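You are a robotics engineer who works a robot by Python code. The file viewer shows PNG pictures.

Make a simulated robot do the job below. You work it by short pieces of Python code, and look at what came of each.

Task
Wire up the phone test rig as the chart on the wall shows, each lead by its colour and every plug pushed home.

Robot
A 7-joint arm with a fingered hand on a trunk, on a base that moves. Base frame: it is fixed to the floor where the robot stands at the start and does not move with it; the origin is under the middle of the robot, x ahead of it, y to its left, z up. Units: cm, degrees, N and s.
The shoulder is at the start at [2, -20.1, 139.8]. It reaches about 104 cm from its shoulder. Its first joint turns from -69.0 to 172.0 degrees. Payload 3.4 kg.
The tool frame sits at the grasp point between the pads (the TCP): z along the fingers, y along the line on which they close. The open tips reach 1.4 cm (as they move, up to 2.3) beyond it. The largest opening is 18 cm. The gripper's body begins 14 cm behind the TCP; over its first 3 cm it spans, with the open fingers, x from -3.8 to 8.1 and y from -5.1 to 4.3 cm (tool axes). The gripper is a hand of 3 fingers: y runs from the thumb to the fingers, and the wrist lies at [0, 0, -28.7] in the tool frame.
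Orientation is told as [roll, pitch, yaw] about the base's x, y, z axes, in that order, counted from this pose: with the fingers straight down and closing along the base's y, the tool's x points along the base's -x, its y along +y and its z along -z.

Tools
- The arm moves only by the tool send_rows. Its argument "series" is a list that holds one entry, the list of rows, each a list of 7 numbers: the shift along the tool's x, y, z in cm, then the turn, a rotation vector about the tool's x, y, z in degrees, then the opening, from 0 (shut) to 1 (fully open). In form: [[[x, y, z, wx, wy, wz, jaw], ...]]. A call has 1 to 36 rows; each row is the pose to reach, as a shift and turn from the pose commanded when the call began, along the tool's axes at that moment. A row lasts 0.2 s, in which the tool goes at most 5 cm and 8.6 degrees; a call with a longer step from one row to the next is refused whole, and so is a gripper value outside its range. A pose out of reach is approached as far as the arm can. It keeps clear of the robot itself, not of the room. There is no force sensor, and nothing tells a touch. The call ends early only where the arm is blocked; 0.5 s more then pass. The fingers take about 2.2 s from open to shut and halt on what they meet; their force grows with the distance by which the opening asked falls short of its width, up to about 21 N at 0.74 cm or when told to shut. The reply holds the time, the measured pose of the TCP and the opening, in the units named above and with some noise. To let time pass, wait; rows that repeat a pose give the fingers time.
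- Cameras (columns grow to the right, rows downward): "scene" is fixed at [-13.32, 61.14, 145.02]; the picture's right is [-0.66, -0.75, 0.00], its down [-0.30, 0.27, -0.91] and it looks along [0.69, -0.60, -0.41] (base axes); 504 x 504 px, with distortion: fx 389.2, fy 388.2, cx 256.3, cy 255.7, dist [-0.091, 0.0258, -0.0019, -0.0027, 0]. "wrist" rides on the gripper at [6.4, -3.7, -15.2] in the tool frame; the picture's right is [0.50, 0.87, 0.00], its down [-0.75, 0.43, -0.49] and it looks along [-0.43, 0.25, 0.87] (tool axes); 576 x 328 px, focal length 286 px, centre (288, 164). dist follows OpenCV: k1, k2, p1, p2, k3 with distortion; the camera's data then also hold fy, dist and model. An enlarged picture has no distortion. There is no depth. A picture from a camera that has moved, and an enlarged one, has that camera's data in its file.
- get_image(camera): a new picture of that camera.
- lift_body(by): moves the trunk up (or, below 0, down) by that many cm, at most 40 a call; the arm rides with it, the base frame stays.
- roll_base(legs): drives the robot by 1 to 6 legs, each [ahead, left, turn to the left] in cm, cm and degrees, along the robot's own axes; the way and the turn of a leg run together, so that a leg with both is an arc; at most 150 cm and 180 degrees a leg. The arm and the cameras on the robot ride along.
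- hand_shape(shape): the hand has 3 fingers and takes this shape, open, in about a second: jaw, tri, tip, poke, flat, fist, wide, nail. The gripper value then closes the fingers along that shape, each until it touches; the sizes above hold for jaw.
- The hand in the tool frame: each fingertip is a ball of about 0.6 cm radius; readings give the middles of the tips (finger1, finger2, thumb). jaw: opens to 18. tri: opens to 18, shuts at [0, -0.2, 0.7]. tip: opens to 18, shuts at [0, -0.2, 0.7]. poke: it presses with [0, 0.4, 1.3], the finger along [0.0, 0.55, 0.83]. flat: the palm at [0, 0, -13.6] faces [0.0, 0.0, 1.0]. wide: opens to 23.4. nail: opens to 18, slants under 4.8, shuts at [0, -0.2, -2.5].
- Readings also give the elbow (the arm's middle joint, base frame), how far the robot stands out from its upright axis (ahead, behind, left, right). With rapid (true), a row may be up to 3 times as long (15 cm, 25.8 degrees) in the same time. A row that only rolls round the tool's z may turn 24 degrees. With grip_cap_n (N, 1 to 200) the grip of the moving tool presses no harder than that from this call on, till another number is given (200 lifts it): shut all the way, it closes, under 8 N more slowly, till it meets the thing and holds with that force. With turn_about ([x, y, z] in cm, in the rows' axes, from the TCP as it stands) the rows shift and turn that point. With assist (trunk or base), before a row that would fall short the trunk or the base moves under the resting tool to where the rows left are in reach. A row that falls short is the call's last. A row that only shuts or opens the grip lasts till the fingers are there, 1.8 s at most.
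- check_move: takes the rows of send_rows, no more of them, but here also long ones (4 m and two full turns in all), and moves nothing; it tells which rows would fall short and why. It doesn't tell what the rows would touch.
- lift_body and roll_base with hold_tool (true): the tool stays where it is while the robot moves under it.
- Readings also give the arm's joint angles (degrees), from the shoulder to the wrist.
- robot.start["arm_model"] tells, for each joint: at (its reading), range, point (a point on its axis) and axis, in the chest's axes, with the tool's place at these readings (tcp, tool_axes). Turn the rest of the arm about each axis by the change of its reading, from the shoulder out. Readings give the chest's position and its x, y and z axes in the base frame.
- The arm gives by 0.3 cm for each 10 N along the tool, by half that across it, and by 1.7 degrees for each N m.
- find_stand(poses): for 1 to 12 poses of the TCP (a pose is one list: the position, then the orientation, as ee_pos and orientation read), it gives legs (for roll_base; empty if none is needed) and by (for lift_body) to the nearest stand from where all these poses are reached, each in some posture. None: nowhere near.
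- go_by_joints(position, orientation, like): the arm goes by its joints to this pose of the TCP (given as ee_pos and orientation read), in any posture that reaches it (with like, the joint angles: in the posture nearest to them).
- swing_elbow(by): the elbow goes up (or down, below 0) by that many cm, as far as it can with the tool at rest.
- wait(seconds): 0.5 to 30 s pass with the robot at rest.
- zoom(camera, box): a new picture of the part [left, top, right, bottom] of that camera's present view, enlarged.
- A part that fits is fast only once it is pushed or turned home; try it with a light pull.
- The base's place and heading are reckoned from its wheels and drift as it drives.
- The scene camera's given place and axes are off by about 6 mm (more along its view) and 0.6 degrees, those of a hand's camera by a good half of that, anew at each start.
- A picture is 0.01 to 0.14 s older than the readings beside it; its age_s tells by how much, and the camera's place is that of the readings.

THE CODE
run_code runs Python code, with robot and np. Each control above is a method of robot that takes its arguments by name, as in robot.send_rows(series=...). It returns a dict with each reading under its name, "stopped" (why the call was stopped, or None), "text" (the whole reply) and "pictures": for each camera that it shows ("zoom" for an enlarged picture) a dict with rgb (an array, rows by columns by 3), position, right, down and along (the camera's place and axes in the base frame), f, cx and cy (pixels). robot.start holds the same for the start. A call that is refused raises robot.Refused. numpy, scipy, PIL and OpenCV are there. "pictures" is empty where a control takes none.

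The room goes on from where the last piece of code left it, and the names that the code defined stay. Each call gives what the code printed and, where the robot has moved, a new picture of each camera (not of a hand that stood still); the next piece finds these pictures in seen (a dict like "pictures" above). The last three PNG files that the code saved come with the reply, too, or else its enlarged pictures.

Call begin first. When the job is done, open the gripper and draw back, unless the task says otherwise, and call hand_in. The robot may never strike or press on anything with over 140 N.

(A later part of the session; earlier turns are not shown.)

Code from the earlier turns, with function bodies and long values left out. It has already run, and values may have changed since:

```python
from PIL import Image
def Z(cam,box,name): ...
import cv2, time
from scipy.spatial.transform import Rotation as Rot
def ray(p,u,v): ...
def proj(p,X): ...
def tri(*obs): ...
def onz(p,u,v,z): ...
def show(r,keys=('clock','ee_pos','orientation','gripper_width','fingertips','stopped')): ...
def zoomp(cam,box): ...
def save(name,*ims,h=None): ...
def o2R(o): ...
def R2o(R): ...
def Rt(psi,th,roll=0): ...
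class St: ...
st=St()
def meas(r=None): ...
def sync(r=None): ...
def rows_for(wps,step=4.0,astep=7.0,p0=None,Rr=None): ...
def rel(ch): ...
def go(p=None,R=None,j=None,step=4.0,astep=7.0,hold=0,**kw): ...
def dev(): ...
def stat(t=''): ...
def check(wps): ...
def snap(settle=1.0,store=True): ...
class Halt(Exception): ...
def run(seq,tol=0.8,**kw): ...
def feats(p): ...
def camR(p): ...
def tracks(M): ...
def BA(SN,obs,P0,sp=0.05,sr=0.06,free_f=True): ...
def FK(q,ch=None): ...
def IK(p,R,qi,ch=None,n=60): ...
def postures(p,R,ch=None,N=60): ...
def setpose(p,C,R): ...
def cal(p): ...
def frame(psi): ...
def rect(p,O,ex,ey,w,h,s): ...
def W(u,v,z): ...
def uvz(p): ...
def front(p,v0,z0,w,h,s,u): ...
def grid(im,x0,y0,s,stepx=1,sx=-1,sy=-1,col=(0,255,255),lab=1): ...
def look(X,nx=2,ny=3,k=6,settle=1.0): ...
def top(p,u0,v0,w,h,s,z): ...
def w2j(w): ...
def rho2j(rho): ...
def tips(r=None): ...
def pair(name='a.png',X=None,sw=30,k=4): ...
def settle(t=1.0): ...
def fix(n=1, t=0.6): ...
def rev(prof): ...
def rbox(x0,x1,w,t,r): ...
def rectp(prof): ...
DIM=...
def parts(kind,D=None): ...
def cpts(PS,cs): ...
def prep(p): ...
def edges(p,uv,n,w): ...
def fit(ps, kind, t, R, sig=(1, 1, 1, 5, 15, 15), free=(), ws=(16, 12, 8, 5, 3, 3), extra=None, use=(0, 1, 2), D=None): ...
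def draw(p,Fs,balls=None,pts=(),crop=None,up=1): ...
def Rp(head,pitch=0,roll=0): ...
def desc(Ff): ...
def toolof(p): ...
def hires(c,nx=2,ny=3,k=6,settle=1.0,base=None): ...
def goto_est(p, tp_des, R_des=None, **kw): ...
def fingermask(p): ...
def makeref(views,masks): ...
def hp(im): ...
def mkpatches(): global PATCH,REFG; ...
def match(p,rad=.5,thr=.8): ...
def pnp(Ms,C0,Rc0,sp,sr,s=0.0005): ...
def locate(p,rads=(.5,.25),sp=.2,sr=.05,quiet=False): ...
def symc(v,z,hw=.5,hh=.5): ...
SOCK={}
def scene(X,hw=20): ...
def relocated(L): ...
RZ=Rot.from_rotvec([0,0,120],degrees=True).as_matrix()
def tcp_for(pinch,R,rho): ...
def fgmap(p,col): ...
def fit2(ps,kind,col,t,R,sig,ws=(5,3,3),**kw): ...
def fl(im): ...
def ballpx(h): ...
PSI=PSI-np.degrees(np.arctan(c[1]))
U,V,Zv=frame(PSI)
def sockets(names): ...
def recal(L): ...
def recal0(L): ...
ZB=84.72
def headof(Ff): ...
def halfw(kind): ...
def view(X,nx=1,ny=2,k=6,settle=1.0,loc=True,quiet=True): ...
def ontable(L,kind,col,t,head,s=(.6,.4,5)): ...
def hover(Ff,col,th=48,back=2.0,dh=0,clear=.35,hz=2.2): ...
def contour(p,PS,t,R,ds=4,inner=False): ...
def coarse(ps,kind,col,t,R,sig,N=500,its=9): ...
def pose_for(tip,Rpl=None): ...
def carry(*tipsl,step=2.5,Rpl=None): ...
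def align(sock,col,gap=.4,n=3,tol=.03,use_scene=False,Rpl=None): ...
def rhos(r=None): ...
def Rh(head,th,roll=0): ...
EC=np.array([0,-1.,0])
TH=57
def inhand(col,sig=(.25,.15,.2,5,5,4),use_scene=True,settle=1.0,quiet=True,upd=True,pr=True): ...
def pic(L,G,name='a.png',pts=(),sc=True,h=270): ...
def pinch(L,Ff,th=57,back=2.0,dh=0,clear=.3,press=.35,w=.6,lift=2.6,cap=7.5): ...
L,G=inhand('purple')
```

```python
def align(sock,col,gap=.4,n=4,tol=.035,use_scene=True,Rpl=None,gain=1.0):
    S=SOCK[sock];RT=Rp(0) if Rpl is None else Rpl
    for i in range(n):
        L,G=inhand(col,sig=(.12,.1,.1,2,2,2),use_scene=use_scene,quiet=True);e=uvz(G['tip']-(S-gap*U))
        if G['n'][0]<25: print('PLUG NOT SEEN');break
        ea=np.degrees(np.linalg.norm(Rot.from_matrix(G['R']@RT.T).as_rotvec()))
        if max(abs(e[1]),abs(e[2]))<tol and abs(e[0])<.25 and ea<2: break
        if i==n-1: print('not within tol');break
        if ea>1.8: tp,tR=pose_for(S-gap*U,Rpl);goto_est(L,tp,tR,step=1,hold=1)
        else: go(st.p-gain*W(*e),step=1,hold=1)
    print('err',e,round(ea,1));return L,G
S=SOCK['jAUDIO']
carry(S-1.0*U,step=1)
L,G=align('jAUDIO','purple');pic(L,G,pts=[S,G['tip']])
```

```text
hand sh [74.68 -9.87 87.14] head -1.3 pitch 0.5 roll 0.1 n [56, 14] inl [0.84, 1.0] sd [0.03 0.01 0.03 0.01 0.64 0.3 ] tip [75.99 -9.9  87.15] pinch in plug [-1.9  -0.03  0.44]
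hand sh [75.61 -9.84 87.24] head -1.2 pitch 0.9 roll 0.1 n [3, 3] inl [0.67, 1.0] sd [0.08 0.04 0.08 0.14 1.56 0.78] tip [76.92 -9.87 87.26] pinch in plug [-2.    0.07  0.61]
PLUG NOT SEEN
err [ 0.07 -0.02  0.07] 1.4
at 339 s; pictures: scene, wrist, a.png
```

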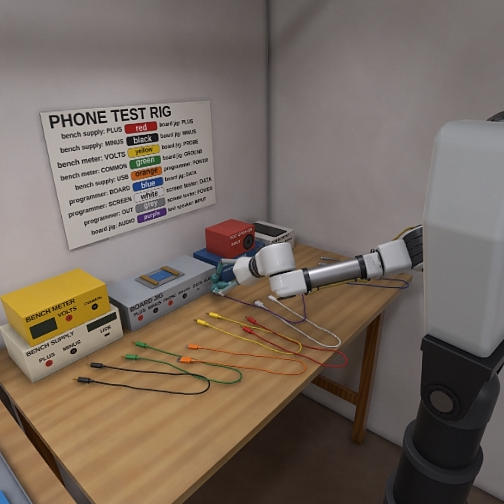

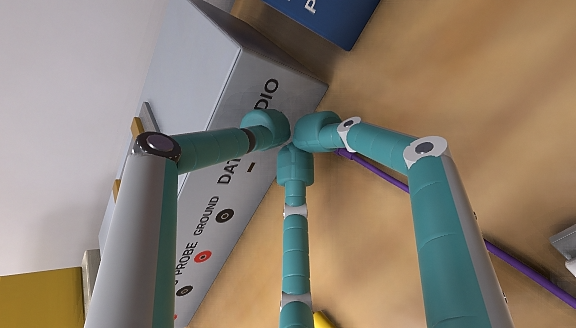

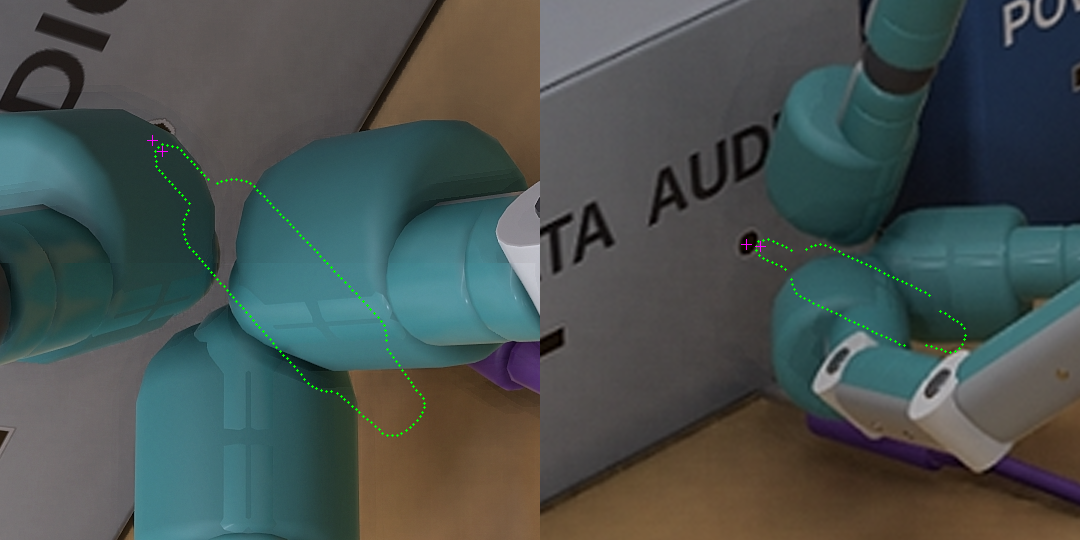

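```python
go(st.p+W(-4,0,3),j=rho2j(1.7),step=1.5)
def mode(m):
    global EC,MODE,TH
    MODE=m;EC=np.array([-.866,.5,0]) if m=='rear' else np.array([0,-1.,0]);TH=50 if m=='rear' else 57
def Rh(head,th,roll=0): return Rt(PSI+head,th,roll)@(RZ if MODE=='rear' else np.eye(3))
def AB(): return [0,2] if MODE=='rear' else [0,1]
def inhand(col,sig=(.25,.15,.2,5,5,4),use_scene=False,settle=1.0,quiet=True,upd=True,pr=True,loc=True):
    g=st.g;kind=g['kind'];L=view(st.p+st.R@g['t']-1.3*st.R@g['R'][:,0],1,1 if MODE=='rear' else 2,settle=settle,quiet=quiet,loc=loc);tp,tR=toolof(L);L['inner']=MODE=='rear'
    sig=list(sig)
    if 'R' in DIM[kind]: sig[3]=.01
    ps=[L]+([scene(tp)] if use_scene else [])
    if use_scene: ps[1]['inner']=False
    G=fit2(ps,kind,col,tp+tR@g['t'],tR@g['R'],sig=sig);gn=dict(kind=kind,t=tR.T@(G['t']-tp),R=tR.T@G['R'])
    if upd: st.g=gn
    G['g']=gn;G['tip']=G['t']+G['R'][:,0]*DIM[kind]['l'];G['ps']=ps
    mid=np.array(st.r['fingertips'])[AB()].mean(0);G['pin']=gn['R'].T@(mid-gn['t'])
    if pr: print('hand t',st.r['clock'],desc(G).split(' sd')[0],'tip',uvz(G['tip']),'pinch',G['pin'],rhos())
    return L,G
def pic(L,G,name='a.png',pts=(),sc=True,h=270):
    ims=[fl(draw(L,G,pts=pts,crop=(G['t']-1.3*G['R'][:,0],h),up=2))] if MODE=='rear' else [draw(L,G,pts=pts,crop=(G['t']-1.1*G['R'][:,0],h))]
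    if sc:
        Zs=G['ps'][1] if len(G.get('ps',[]))>1 else scene(G['t']);Zs['inner']=False;ims.append(draw(Zs,G,crop=(G['t'],h),up=3,pts=pts))
    save(name,*ims)
mode('rear')
go(W(69,-10,91),Rh(0,TH))
L=view(W(74,-10,84.5),1,2,4);G=ontable(L,'jack','purple',W(75,-9.9,84.5),0,s=(.8,.8,10));print(desc(G))
L,G=hover(G,'purple',th=TH)
def pinch(L,Ff,th=None,back=2.0,dh=0,clear=.22,press=.25,w=.7,lift=2.6,cap=3):
    th=th or TH;kind=Ff['kind'];rc=(halfw(kind)+.6)/.866;rho=rc+clear/.866;R=Rh(headof(Ff)+dh,th);rf=rc-.1
    pin=Ff['t']-back*Ff['R'][:,0];pin[2]=ZB
    goto_est(L,tcp_for(pin,R,rho)+[0,0,1.0],R,step=1,j=rho2j(rho));go(st.p-[0,0,1.0],step=.4,hold=1)
    go(st.p+tcp_for(pin,R,rf)-tcp_for(pin,R,rho)-[0,0,press],hold=1)
    print(' down',tips().round(2).tolist(),dev()[0])
    w0=2*rho-1.2;n=max(1,int((w0-w)/.32));seq=[]
    for i in range(1,n+1): seq+=[(st.p,st.R,w2j(w0+(w-w0)*i/n))]*2
    run(seq+[seq[-1]],grip_cap_n=cap)
    print(' shut t',st.r['clock'],tips().round(2).tolist(),rhos(),st.r['gripper_width'],'dev',dev()[0])
    if lift: go(st.p+[0,0,lift+press],step=max(.5,lift/4));print(' up',rhos(),st.r['gripper_width'])
    st.g=dict(kind=kind,t=R.T@(Ff['t']-tcp_for(pin,R,rf)),R=R.T@Ff['R'])
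pinch(L,G,lift=.6)
ims=[]
for i in range(6):
    L,G=inhand('purple',settle=[0,1,2,2,3,3][i]);ims.append(fl(draw(L,G))[:,140:436])
save('a.png',*ims)
```

```text
sh [75.58 -9.82 84.51] head 9.1 pitch 0.1 roll -0.0 n [90] inl [0.97] sd [0.06 0.01 0.02 0.03 0.37 0.28]
hover sh [75.6  -9.81 84.51] head 9.2 pitch 0.2 roll -0.0 n [168] inl [0.83] sd [0.05 0.   0.02 0.01 0.2  0.12]
 down [[73.29, -8.93, 84.65], [75.06, -9.99, 86.42], [73.78, -11.37, 84.68]] [-0.13 -0.    0.3 ]
 shut t 353.6 [[73.53, -9.41, 84.68], [74.37, -10.28, 85.78], [73.84, -11.14, 84.73]] [1.03 0.76 0.99] 1.08 dev [-0.1  -0.1   0.18]
 up [1.03 0.73 0.99] 0.99
hand t 355.1 sh [75.76 -9.7  85.01] head 9.2 pitch -0.1 roll -0.1 n [76] inl [0.86] tip [77.05 -9.49 85.01] pinch [-2.19 -0.07  0.31] [1.03 0.73 0.99]
hand t 356.1 sh [75.9  -9.65 84.92] head 10.3 pitch -2.1 roll -0.1 n [71] inl [0.75] tip [77.18 -9.41 84.88] pinch [-2.35 -0.08  0.37] [1.03 0.73 0.99]
hand t 358.1 sh [76.01 -9.58 84.77] head 11.1 pitch -4.3 roll -0.0 n [76] inl [0.67] tip [77.29 -9.33 84.68] pinch [-2.5  -0.08  0.41] [1.03 0.73 0.99]
hand t 360.1 sh [76.07 -9.59 84.75] head 11.0 pitch -3.7 roll -0.0 n [72] inl [0.79] tip [77.35 -9.34 84.67] pinch [-2.55 -0.07  0.45] [1.03 0.73 0.99]
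hand t 363.1 sh [76.1  -9.6  84.75] head 10.7 pitch -3.8 roll -0.0 n [72] inl [0.83] tip [77.38 -9.35 84.66] pinch [-2.58 -0.07  0.46] [1.03 0.73 0.99]
hand t 366.1 sh [76.11 -9.6  84.74] head 10.7 pitch -3.7 roll -0.0 n [72] inl [0.76] tip [77.4  -9.35 84.66] pinch [-2.59 -0.07  0.46] [1.03 0.73 0.99]
at 366 s; pictures: scene, wrist, a.png
```

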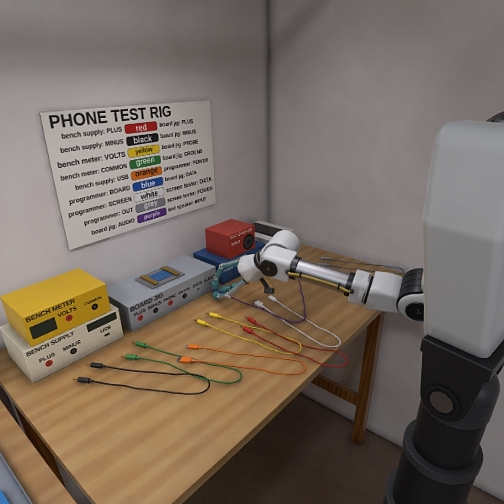

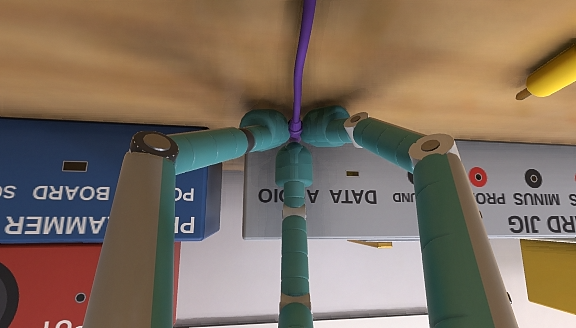

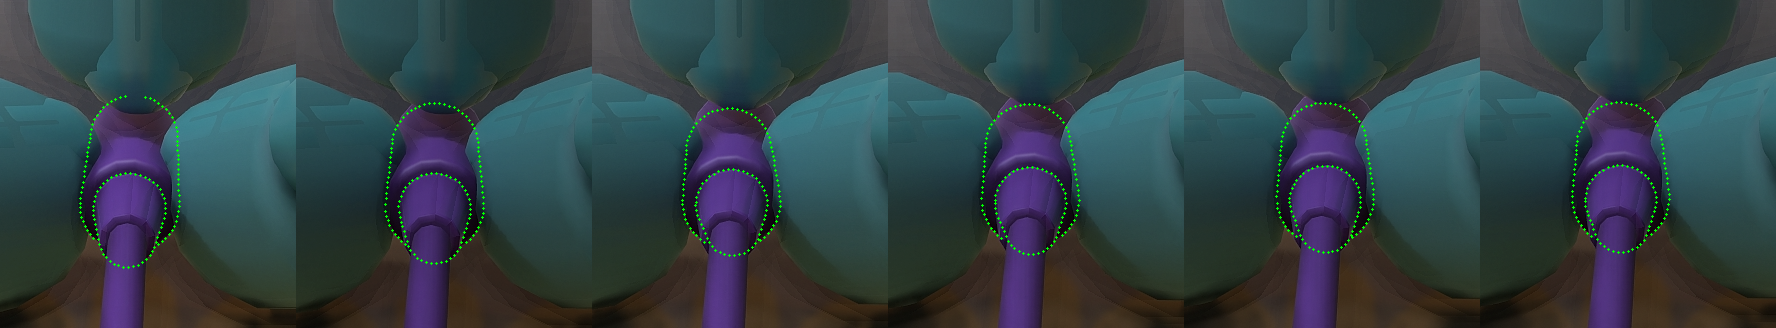

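```python
st.g['t']=st.g['t']-st.g['R'][:,0]*.4+st.g['R'][:,2]*.15
go(st.p+W(-2.5,0,.8),step=1)
L,G=inhand('purple',use_scene=True,sig=(.3,.15,.2,5,5,4));pic(L,G)
Zs=G['ps'][1]
save('b.png',cv2.resize(fl(L)[20:300,150:430],None,fx=2.5,fy=2.5,interpolation=cv2.INTER_CUBIC),draw(Zs,[],crop=(G['t'],350),up=4))
```

```text
hand t 368.4 sh [73.19 -9.69 85.84] head 10.0 pitch -2.9 roll -0.1 n [57, 1] inl [0.58, 1.0] tip [74.48 -9.47 85.78] pinch [-2.06 -0.05  0.26] [1.03 0.73 0.99]
at 368 s; pictures: scene, wrist, a.png, b.png
```

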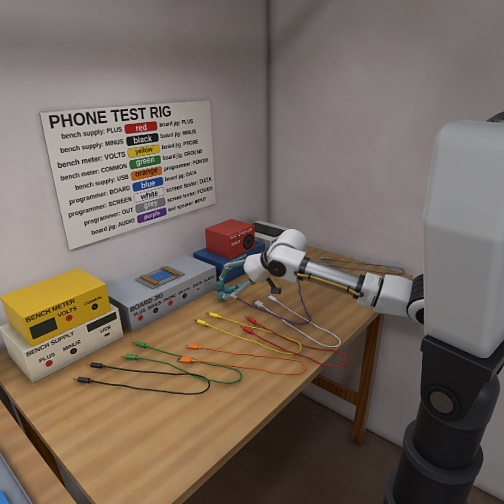

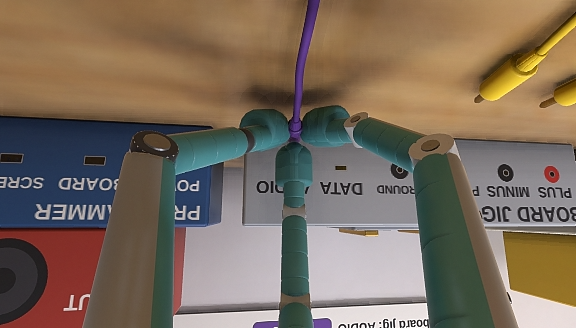

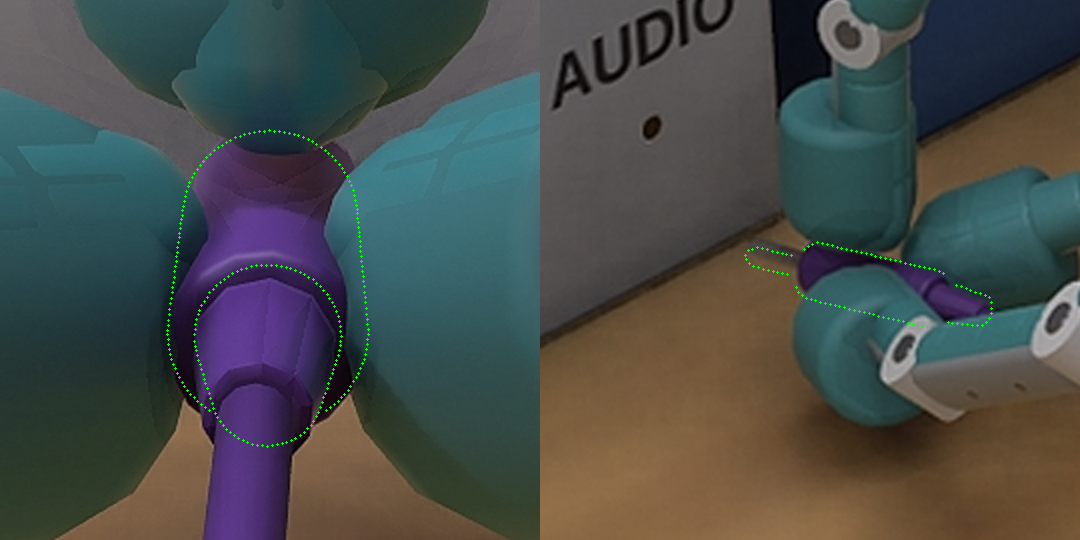

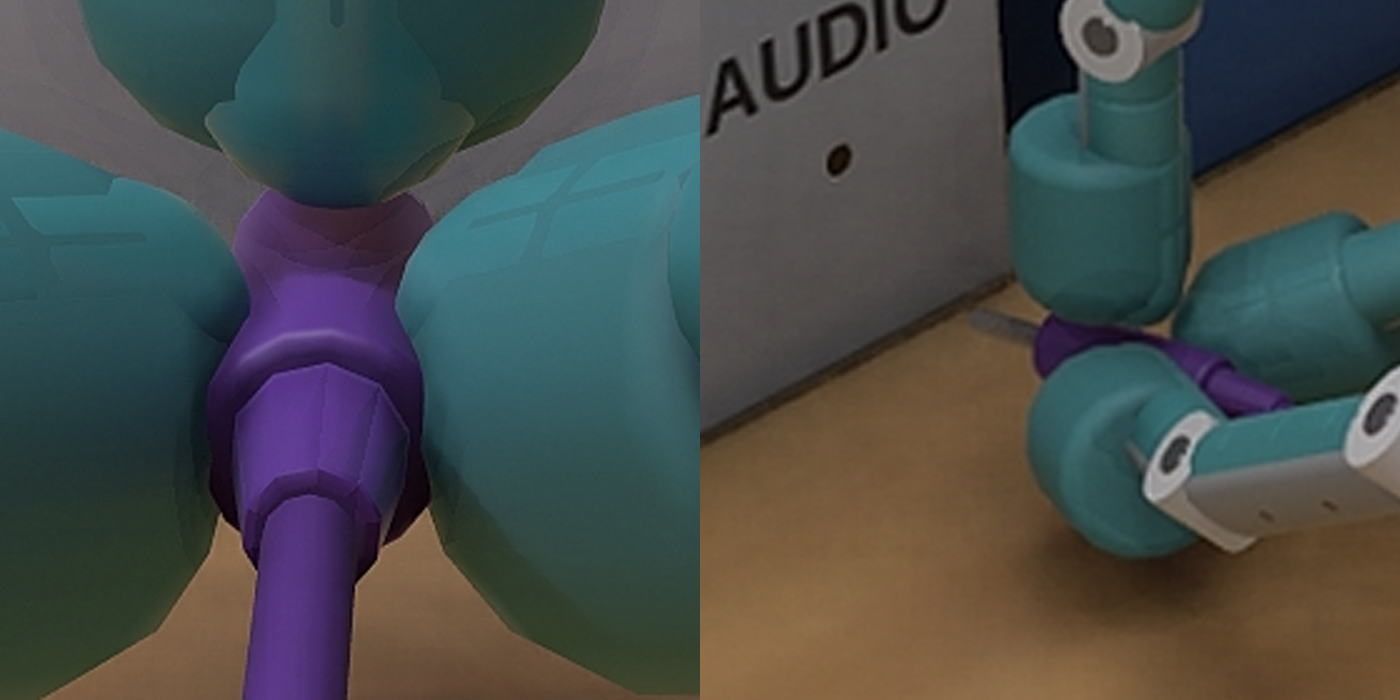

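```python
def chroma(im,s=1.0):
    f=cv2.GaussianBlur(im.astype(np.float32),(0,0),s)+4;l=np.log(f);return l[...,0]-l[...,1],l[...,2]-l[...,1],l.mean(2)
def prep(p):
    if 'lab' not in p:
        lr,lb,ll=chroma(p['rgb'],.9);p['lab']=np.stack([ll*22,lr*30,lb*30],-1).astype(np.float32);p['ch']=(lr,lb,ll)
        teal=((lr<-.24)&(lb>-.2)&(lb<.33)&(lb-lr>.17)).astype(np.uint8)
        teal=cv2.morphologyEx(teal,cv2.MORPH_OPEN,np.ones((3,3),np.uint8));teal=cv2.morphologyEx(teal,cv2.MORPH_CLOSE,np.ones((7,7),np.uint8))
        p['occ']=cv2.distanceTransform(1-teal,cv2.DIST_L2,3)
    return p
def fgmap(p,col):
    lr,lb,ll=prep(p)['ch'];neutral=(np.abs(lr)<.17)&(lb>-.16)&(lb<.25)
    m=dict(purple=(lb>.15)&(lr>.03)&(lr+lb>.3),blue=(lb>.3)&(lr<-.1),red=(lr>.62)&(lb>-.4),yellow=(lb<-.7)&(lr<.33),orange=(lr>.45)&(lb<-.45)&(lr-lb>1.15),green=(lr<-.2)&(lb<-.2),white=neutral&(ll>3.9),grey=neutral,black=neutral&(ll<4.3))[col]
    return m.astype(np.float32)
Lh=G['ps'][0];Lh.pop('lab');prep(Lh)
im=Lh['rgb'].copy();im[fgmap(Lh,'purple')>0]=(255,0,255);im[Lh['occ']<1]=(0,120,120)
e=np.hypot(cv2.Sobel(Lh['lab'],cv2.CV_32F,1,0),cv2.Sobel(Lh['lab'],cv2.CV_32F,0,1));e=np.clip(np.linalg.norm(e,axis=2)*10,0,255).astype(np.uint8)
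save('a.png',*[cv2.resize(fl(x)[50:270,180:400],None,fx=3,fy=3,interpolation=cv2.INTER_CUBIC) for x in (im,np.dstack([e]*3))])
```

```text
at 368 s; pictures: a.png
```

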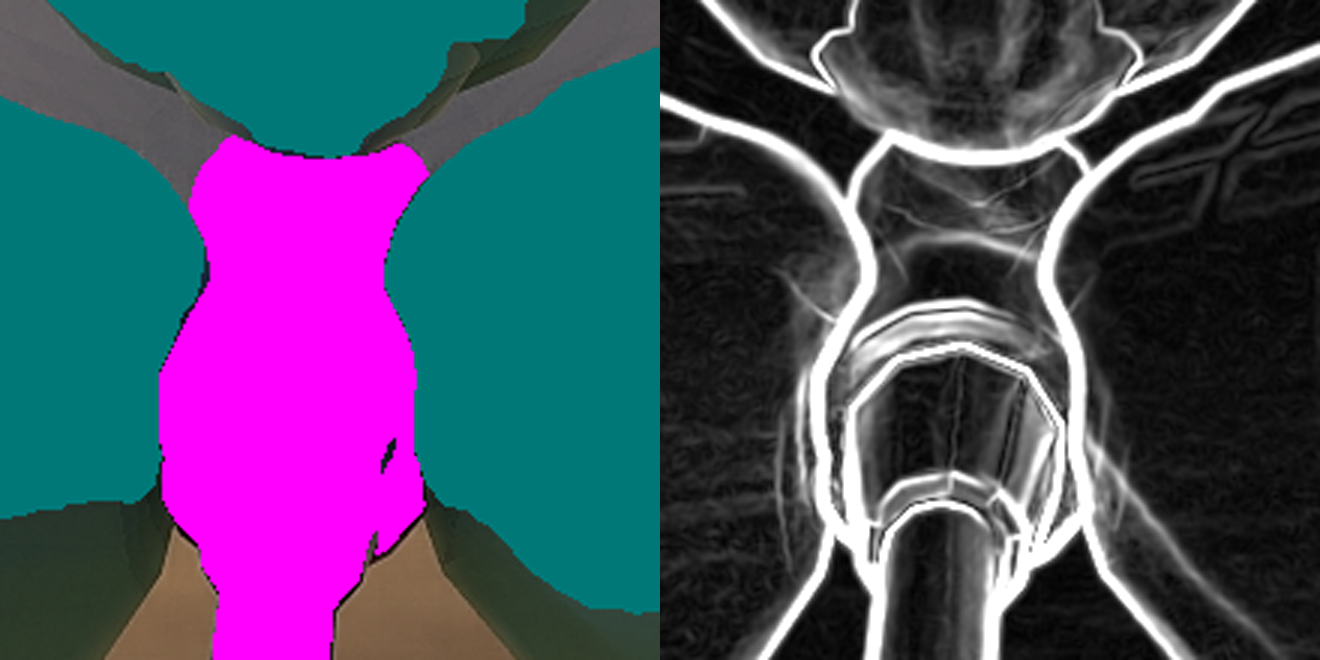

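```python
def prep(p,col=None):
    if 'lab' not in p:
        lr,lb,ll=chroma(p['rgb'],.9);p['lab']=np.stack([ll*22,lr*30,lb*30],-1).astype(np.float32);p['ch']=(lr,lb,ll)
        teal=((lr<-.15)&(lb>-.5)&(lb<.33)&(np.abs(lb)<-lr*1.6))
        if st.col in('green','blue'): teal&=fgmap(p,st.col)<.5
        teal=cv2.morphologyEx(teal.astype(np.uint8),cv2.MORPH_OPEN,np.ones((3,3),np.uint8));teal=cv2.morphologyEx(teal,cv2.MORPH_CLOSE,np.ones((7,7),np.uint8))
        p['occ']=cv2.distanceTransform(1-teal,cv2.DIST_L2,3)
    return p
st.col='purple'
parts0=parts
def parts(kind,D=None):
    D=D or DIM[kind];x=-D['L']-D.get('sl',1.)
    return parts0(kind,D)+[rev([(x,D.get('s1',.26)*.98)]),rev([(x,D.get('cr',.18))])]
def contour(p,PS,t,R,ds=4):
    H=[]
    for Pn in PS:
        uv=proj(p,Pn@R.T+t).astype(np.float32);ix=cv2.convexHull(uv,returnPoints=False)[:,0];H.append((ix,uv))
    out=[];vd=t-p['position'];behind=vd@R[:,0]/np.linalg.norm(vd)>.6 and p.get('inner',True)
    fw=proj(p,t)-proj(p,t-R[:,0]);fw/=np.linalg.norm(fw)
    for k,(ix,uv) in enumerate(H):
        if k>2 and not behind: continue
        h=uv[ix];cen=h.mean(0);e=np.roll(h,-1,0)-h;ln=np.linalg.norm(e,axis=1);cs=np.r_[0,np.cumsum(ln)]
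        for s in np.arange(ds/2,cs[-1],ds):
            i=np.searchsorted(cs,s)-1;a=(s-cs[i])/ln[i];q=h[i]+a*e[i];n=np.array([e[i,1],-e[i,0]])/ln[i]
            if n@(q-cen)<0:n=-n
            if k>2:
                if n@fw<.15: continue
                hid=True
            else:
                hid=any(cv2.pointPolygonTest(H[m][1][H[m][0]],(float(q[0]),float(q[1])),True)>-2.0 for m in range(3) if m!=k)
                if hid and not(k==2 and behind): continue
                if k==2 and n@fw<-.62: continue
            out.append((k,ix[i],ix[(i+1)%len(ix)],a,n[0],n[1],hid))
    return np.array(out)
def fit2(ps,kind,col,t,R,sig,ws=(4,3,2),**kw):
    st.col=col;t1,R1=coarse(ps,kind,col,t,R,sig);t0=np.array(t,float);sig=np.array(sig,float)
    pri=lambda a,B:np.r_[R.T@(a-t0),Rot.from_matrix(R.T@B).as_rotvec(degrees=True)]/sig
    return fit(ps,kind,t1,R1,sig=(9,9,9,90,90,90),ws=ws,extra=pri,use=(0,1,2,3,4),**kw)
Lh.pop('lab');Zs.pop('lab')
for k in range(3):
    G1=fit2([Lh],'jack','purple',G['t'],Rp(9.5,0),sig=(.15,.15,.2,.01,4,4));print(desc(G1),uvz(G1['t']+1.31*G1['R'][:,0]))
G2=fit2([Lh,Zs],'jack','purple',G['t'],Rp(9.5,0),sig=(.15,.15,.2,.01,4,4));print(desc(G2),uvz(G2['t']+1.31*G2['R'][:,0]))
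G1['ps']=G2['ps']=[Lh,Zs];pic(Lh,G1,'a.png');pic(Lh,G2,'b.png')
```

```text
sh [73.24 -9.73 85.9 ] head 8.7 pitch 0.1 roll 0.0 n [97] inl [0.71] sd [0.12 0.01 0.04 0.01 0.37 0.26] [74.54 -9.53 85.9 ]
sh [73.24 -9.73 85.9 ] head 8.7 pitch 0.1 roll 0.0 n [97] inl [0.71] sd [0.12 0.01 0.04 0.01 0.37 0.26] [74.54 -9.53 85.9 ]
sh [73.25 -9.73 85.9 ] head 8.7 pitch 0.1 roll 0.0 n [97] inl [0.71] sd [0.12 0.01 0.03 0.01 0.37 0.26] [74.54 -9.53 85.9 ]
sh [73.19 -9.75 85.93] head 8.5 pitch 0.3 roll 0.0 n [90, 18] inl [0.74, 0.78] sd [0.06 0.01 0.02 0.01 0.36 0.28] [74.48 -9.56 85.94]
at 368 s; pictures: a.png, b.png
```

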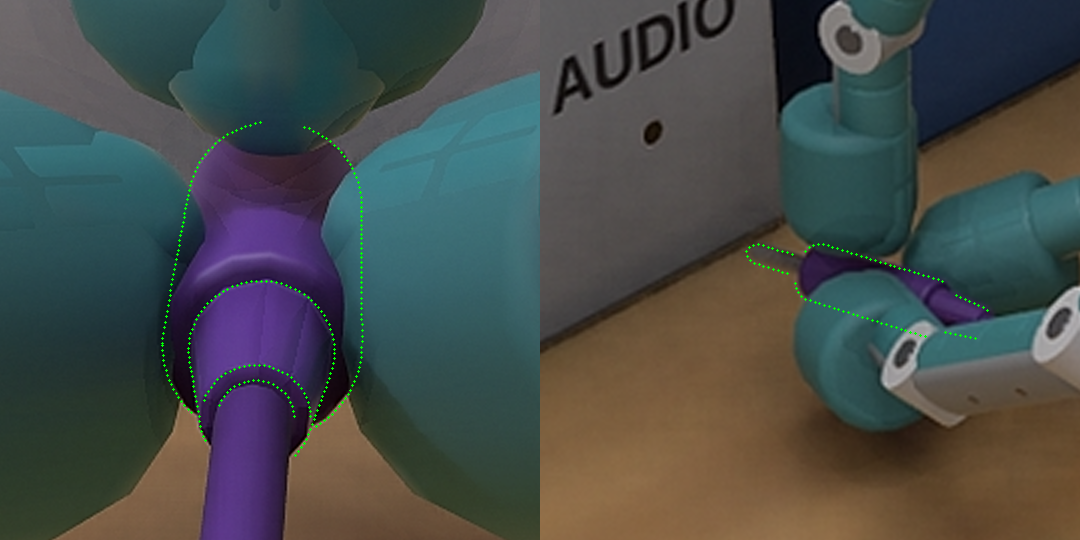

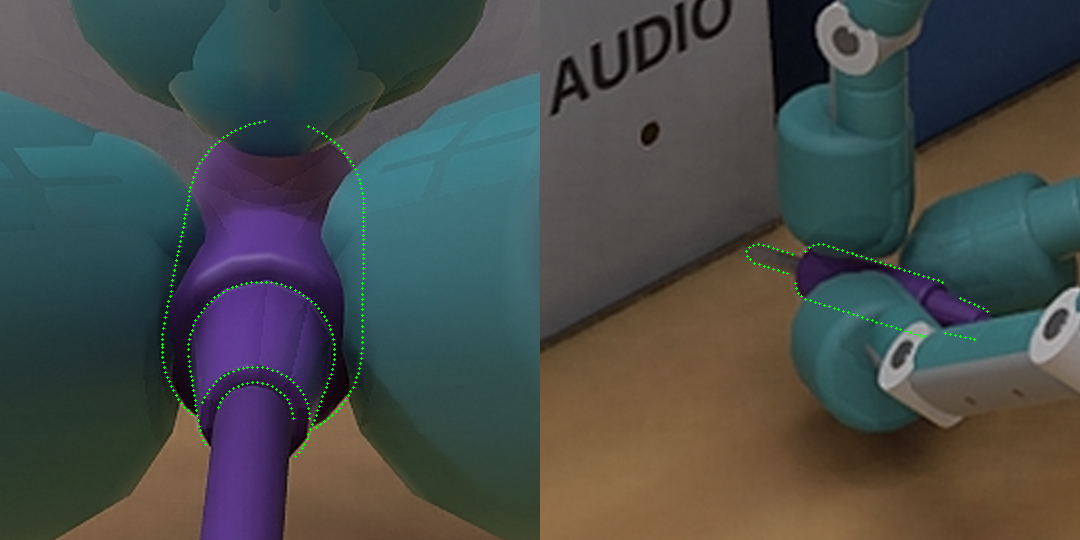

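```python
tp,tR=toolof(Lh);st.g=dict(kind='jack',t=tR.T@(G2['t']-tp),R=tR.T@G2['R'])
def align(sock,col,gap=.35,n=4,tol=.035,use_scene=False,Rpl=None,settle_=.7):
    S=SOCK[sock];RT=Rp(0) if Rpl is None else Rpl
    for i in range(n):
        L,G=inhand(col,sig=(.05,.08,.08,2,2,2),use_scene=use_scene,settle=settle_);e=uvz(G['tip']-(S-gap*U))
        if G['n'][0]<25: print('PLUG NOT SEEN');raise Halt()
        ea=np.degrees(np.linalg.norm(Rot.from_matrix(G['R']@RT.T).as_rotvec()))
        if max(abs(e[1]),abs(e[2]))<tol and abs(e[0])<.25 and ea<2: break
        if i==n-1: print('not within tol');break
        if ea>1.8: tp,tR=pose_for(S-gap*U,Rpl);goto_est(L,tp,tR,step=1,hold=1)
        else: go(st.p-W(*e),step=1,hold=1)
    print('err',e,round(ea,1));return L,G
S=SOCK['jAUDIO']
carry(S-.8*U,step=1)
L,G=align('jAUDIO','purple',use_scene=True);pic(L,G,'a.png',pts=[S,G['tip']])
e=uvz(G['tip']-S)
go(st.p-W(0,e[1],e[2])+U*(-e[0]+.4),step=.2,hold=1)
L,G=inhand('purple',use_scene=True,upd=False,sig=(.3,.1,.1,2,3,3));print('tool-cmd',uvz(toolof(L)[0]-st.p));pic(L,G,'b.png',pts=[S,G['tip']])
```

```text
hand t 370.4 sh [75.   -9.77 87.26] head 0.3 pitch 0.3 roll -0.2 n [89, 6] inl [0.69, 0.5] tip [76.31 -9.76 87.26] pinch [-2.03 -0.04  0.3 ] [1.03 0.73 0.99]
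hand t 371.8 sh [75.59 -9.84 87.18] head 0.5 pitch 0.1 roll -0.2 n [86, 11] inl [0.64, 0.73] tip [76.9  -9.83 87.19] pinch [-2.03 -0.04  0.29] [1.03 0.73 0.99]
err [-0.    0.03 -0.  ] 0.6
hand t 373.9 sh [76.3  -9.85 87.17] head 0.6 pitch 0.6 roll -0.2 n [91, 7] inl [0.71, 0.71] tip [77.61 -9.84 87.19] pinch [-2.07 -0.03  0.33] [1.03 0.73 0.99]
tool-cmd [-0.23  0.12  0.08]
at 374 s; pictures: scene, wrist, a.png, b.png
```

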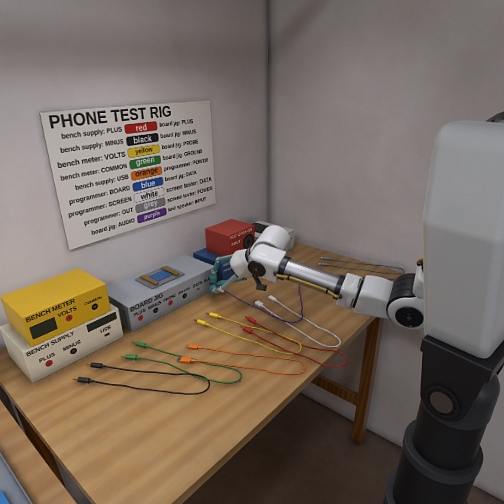

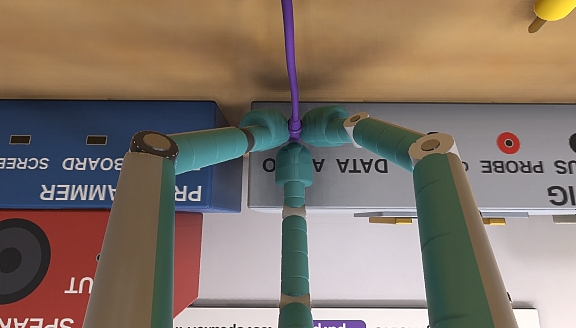

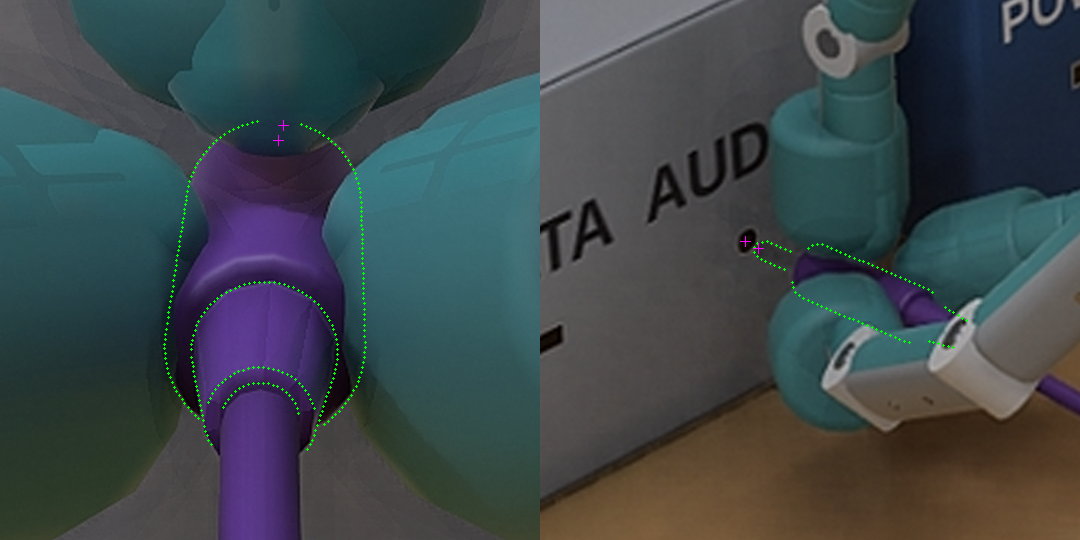

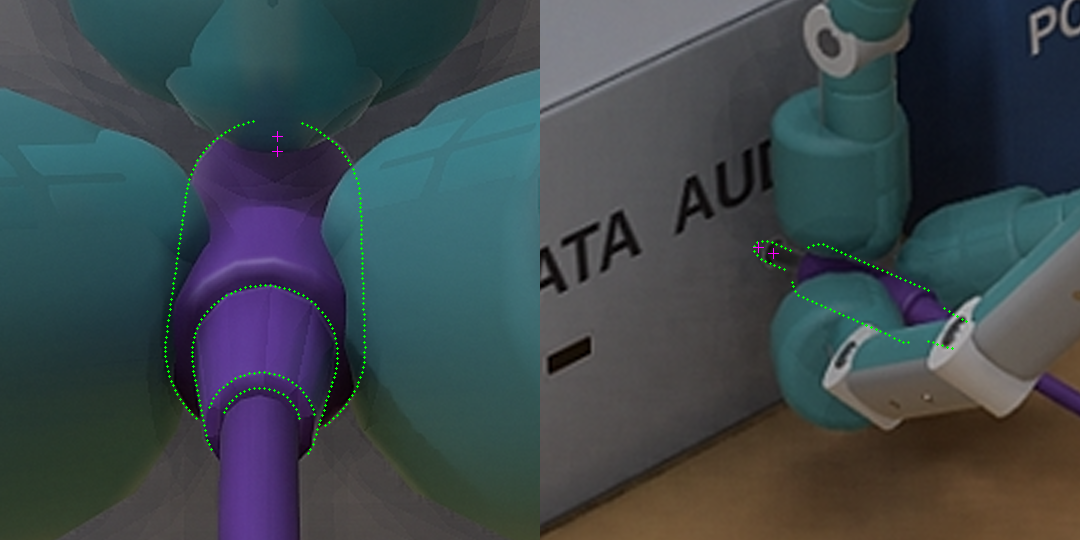

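```python
ims=[];ims2=[]
for i in range(4):
    go(st.p+U*.3,step=.15,hold=1)
    L,G=inhand('purple',use_scene=True,upd=False,sig=(.3,.1,.1,2,3,3),settle=.5);print('tool-cmd',uvz(toolof(L)[0]-st.p))
    ims.append(cv2.resize(fl(L)[30:300,150:420],(400,400)));ims2.append(draw(G['ps'][1],[],crop=(S-U,200),up=4,pts=[S]))
Image.fromarray(np.vstack([np.hstack(ims),np.hstack(ims2)])).save('a.png')
```

```text
hand t 376.4 sh [76.21 -9.99 86.94] head 1.1 pitch 8.1 roll -0.3 n [71, 10] inl [0.79, 0.8] tip [77.51 -9.97 87.12] pinch [-1.41  0.09  0.77] [0.78 0.62 0.69]
tool-cmd [-0.17  0.08 -0.02]
hand t 377.9 sh [76.31 -9.91 86.94] head 2.2 pitch 9.2 roll -0.3 n [73, 8] inl [0.73, 0.75] tip [77.61 -9.87 87.14] pinch [-1.23  0.05  0.76] [0.78 0.9  0.76]
tool-cmd [-0.18  0.11 -0.01]
hand t 379.5 sh [77.63 -9.87 87.31] head -0.8 pitch -6.4 roll -0.3 n [11, 6] inl [0.64, 1.0] tip [78.93 -9.89 87.16] pinch [-2.4  -0.03 -0.08] [0.83 0.8  0.76]
tool-cmd [-0.2   0.13 -0.02]
hand t 381.4 sh [77.87 -9.87 87.21] head 1.0 pitch -5.2 roll -0.2 n [5, 4] inl [0.6, 1.0] tip [79.17 -9.85 87.09] pinch [-2.31 -0.03 -0.01] [0.82 0.63 0.91]
tool-cmd [-0.19  0.13 -0.06]
at 381 s; pictures: scene, wrist, a.png
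```

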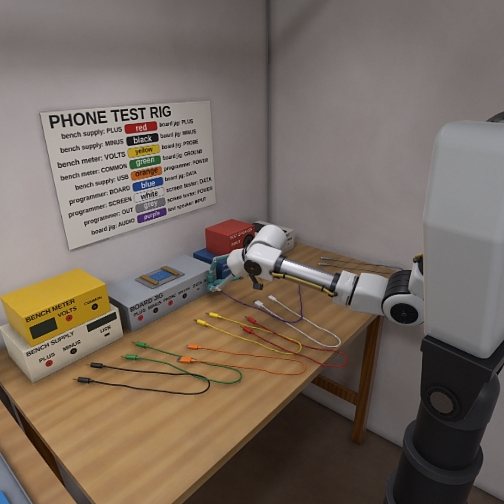

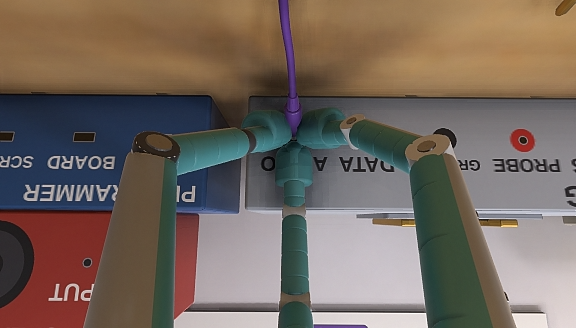

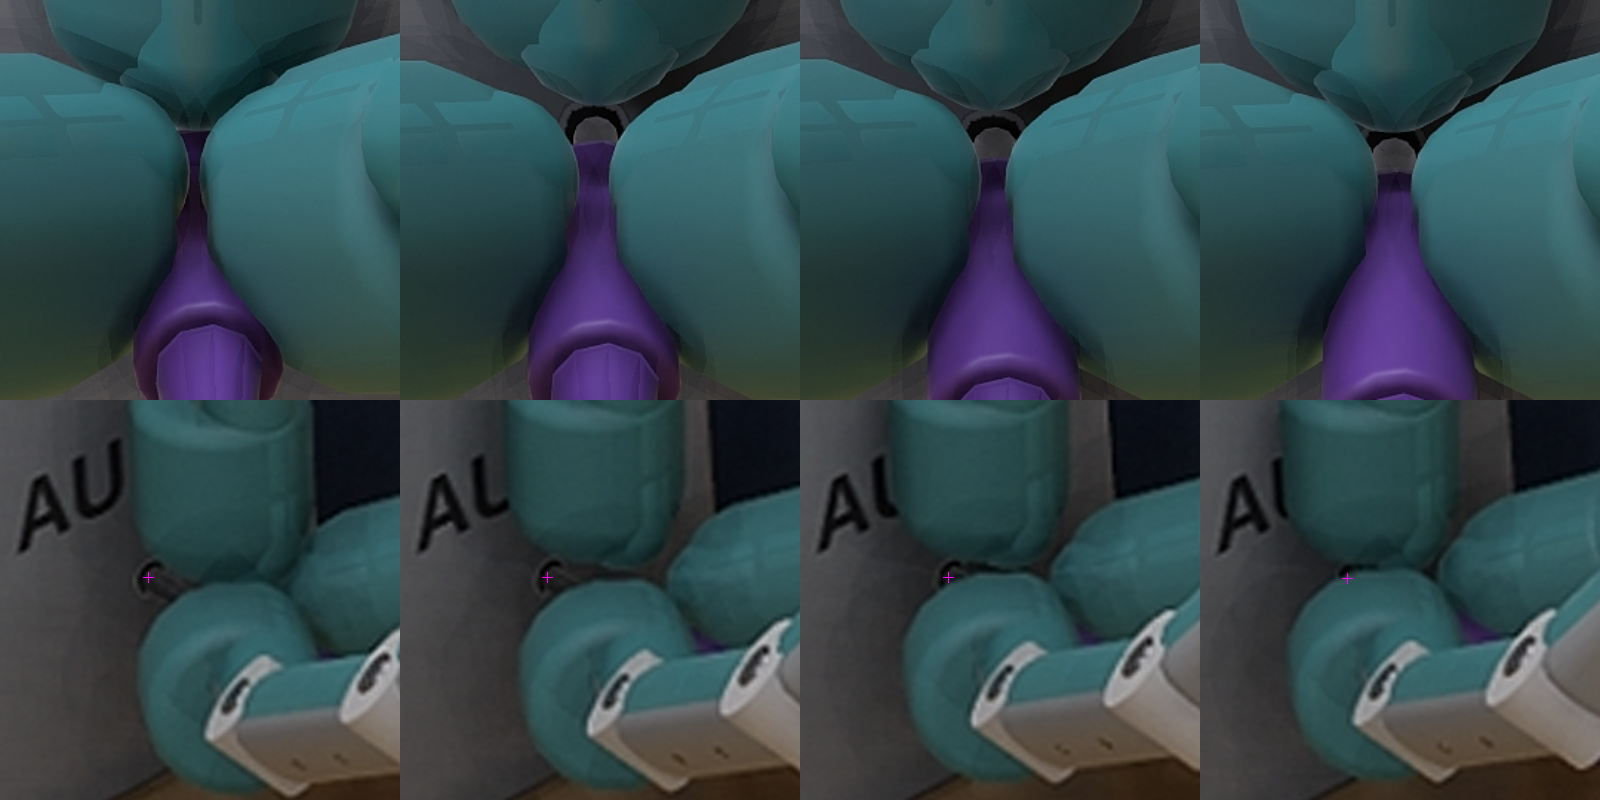

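```python
go(j=w2j(2.2),hold=1);go(st.p+W(-2.6,0,.6),step=.8)
def insock(sock,kind,col,d0,pitch=5,sig=(.4,.1,.15,3,8,4),use_scene=True,settle=.7,nx=1,ny=2):
    S=SOCK[sock];l=DIM[kind]['l'];R=Rp(0,pitch);t=S-R[:,0]*(l-d0)
    L=view(t-1.2*U,nx,ny,settle=settle);ps=[L]+([scene(S-2*U)] if use_scene else [])
    if use_scene: ps[1]['inner']=False
    sig=list(sig)
    if 'R' in DIM[kind]: sig[3]=.01
    st.col=col;t1,R1=coarse(ps,kind,col,t,R,sig)
    def pri(a,B):
        x=a+B[:,0]*((S-a)@U)/(B[:,0]@U);return np.r_[uvz(x-S)[1:]/.03,(a-t)@U/sig[0],Rot.from_matrix(R.T@B).as_rotvec(degrees=True)/sig[3:]]
    G=fit(ps,kind,t1,R1,sig=(9,9,9,90,90,90),ws=(4,3,2),extra=pri,use=(0,1,2,3,4));G['ps']=ps;G['gap']=(S-G['t'])@U
    print('sock',desc(G),'gap',round(G['gap'],3),'in',round(l-G['gap'],2));return L,G
L,G=insock('jAUDIO','jack','purple',.3,10);pic(L,G,pts=[S],h=330)
```

```text
sock sh [76.28 -9.91 87.04] head 2.2 pitch 8.2 roll -0.4 n [161, 31] inl [0.8, 0.84] sd [0.05 0.01 0.02 0.01 0.23 0.14] gap 0.971 in 0.34
at 386 s; pictures: scene, wrist, a.png
```

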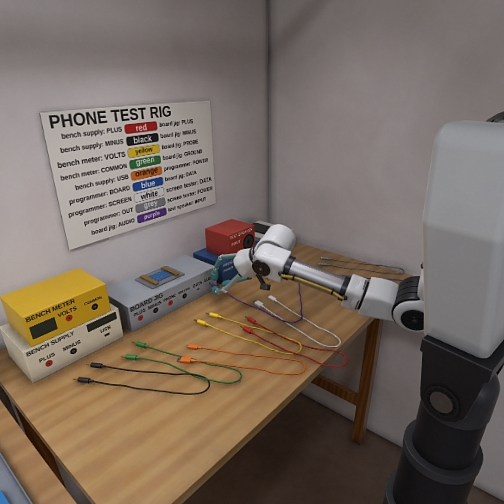

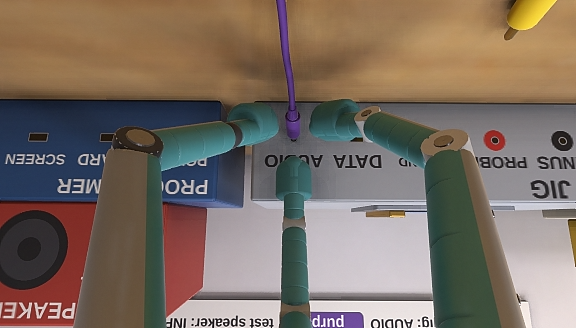

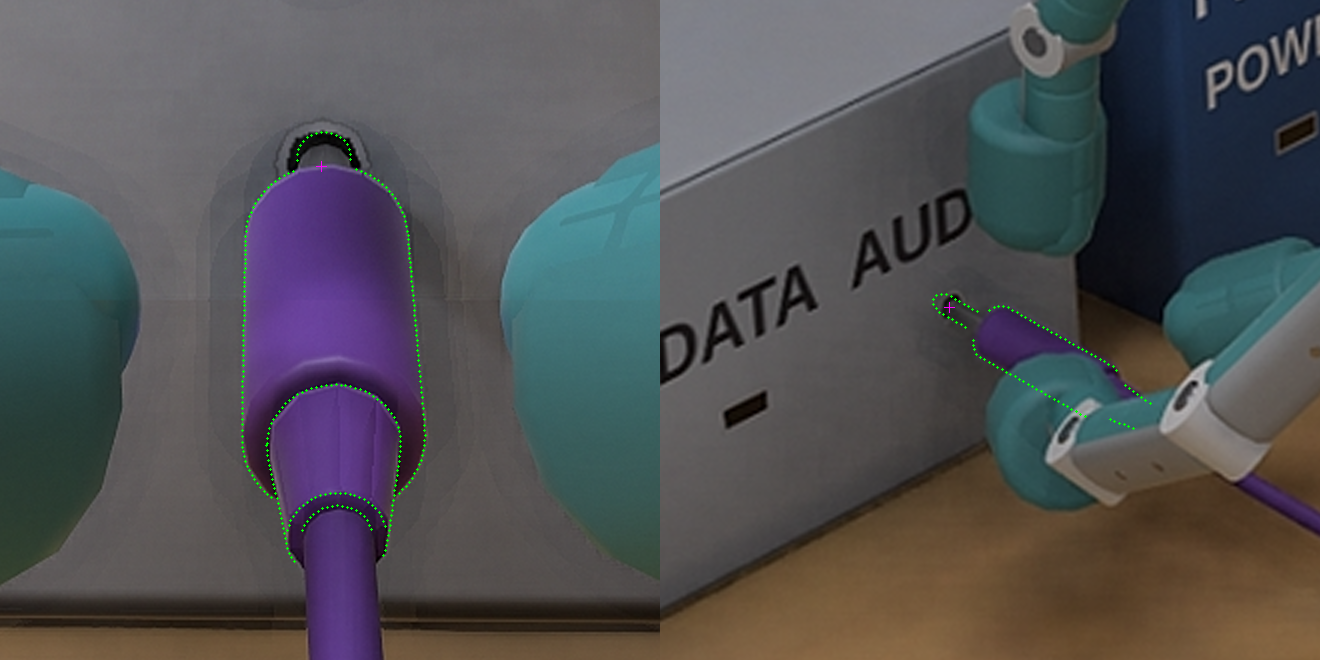

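```python
def regrip(L,G,back=None,low=.15,cap=12,w=None,th=None):
    kind=G['kind'];D=DIM[kind];back=back or D['L']-.3;rc=(halfw(kind)+.6)/.866-.12;R=Rh(0,th or TH)
    pin=G['t']-back*G['R'][:,0];tg=tcp_for(pin-low*Zv,R,rc);rho=rc+.45
    goto_est(L,tg,R,step=.6,j=rho2j(rho),hold=2)
    w0=2*rho-1.2;w=w if w is not None else max(.4,2*rc-1.2-.7);n=max(1,int((w0-w)/.32));seq=[]
    for i in range(1,n+1): seq+=[(st.p,st.R,w2j(w0+(w-w0)*i/n))]*2
    run(seq+[seq[-1]]*2,grip_cap_n=cap);print(' regrip',rhos(),st.r['gripper_width'],tips().round(2).tolist())
    st.g=dict(kind=kind,t=R.T@(G['t']-tg),R=R.T@G['R']);return pin
pin=regrip(L,G);gap=G['gap']
e=uvz(S-pin);go(st.p+W(0,e[1],e[2]),step=.2,hold=1)
ims=[];ims2=[]
for i,d in enumerate([0,.4,.4,.4,.3]):
    if d: go(st.p+U*d,step=.15,hold=1)
    L=view(S-2.3*U,1,1,settle=.5);Zs=scene(S-2*U);print('tool',uvz(toolof(L)[0]),'tool-cmd',uvz(toolof(L)[0]-st.p),rhos(),st.r['gripper_width'])
    ims.append(cv2.resize(fl(L)[:,124:452],(360,360)));ims2.append(draw(Zs,[],crop=(S-U*1.5,180),up=3,pts=[S]))
Image.fromarray(np.vstack([np.hstack(ims),np.hstack(ims2)])).save('a.png')
```

```text
regrip [0.76 0.22 0.85] 0.9 [[73.98, -9.33, 86.78], [74.22, -10.12, 87.24], [73.9, -10.77, 86.72]]
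tool [73.73 -9.87 87.97] tool-cmd [-0.2   0.07  0.09] [0.8  0.79 0.79] 0.37
tool [74.16 -9.81 87.98] tool-cmd [-0.17  0.13  0.1 ] [0.8  0.79 0.79] 0.37
tool [74.59 -9.82 87.9 ] tool-cmd [-0.14  0.12  0.01] [0.8  0.79 0.79] 0.37
tool [74.94 -9.76 87.93] tool-cmd [-0.19  0.17  0.05] [0.8  0.79 0.79] 0.37
tool [75.29 -9.77 87.85] tool-cmd [-0.15  0.16 -0.04] [0.8  0.79 0.79] 0.37
at 397 s; pictures: scene, wrist, a.png
```

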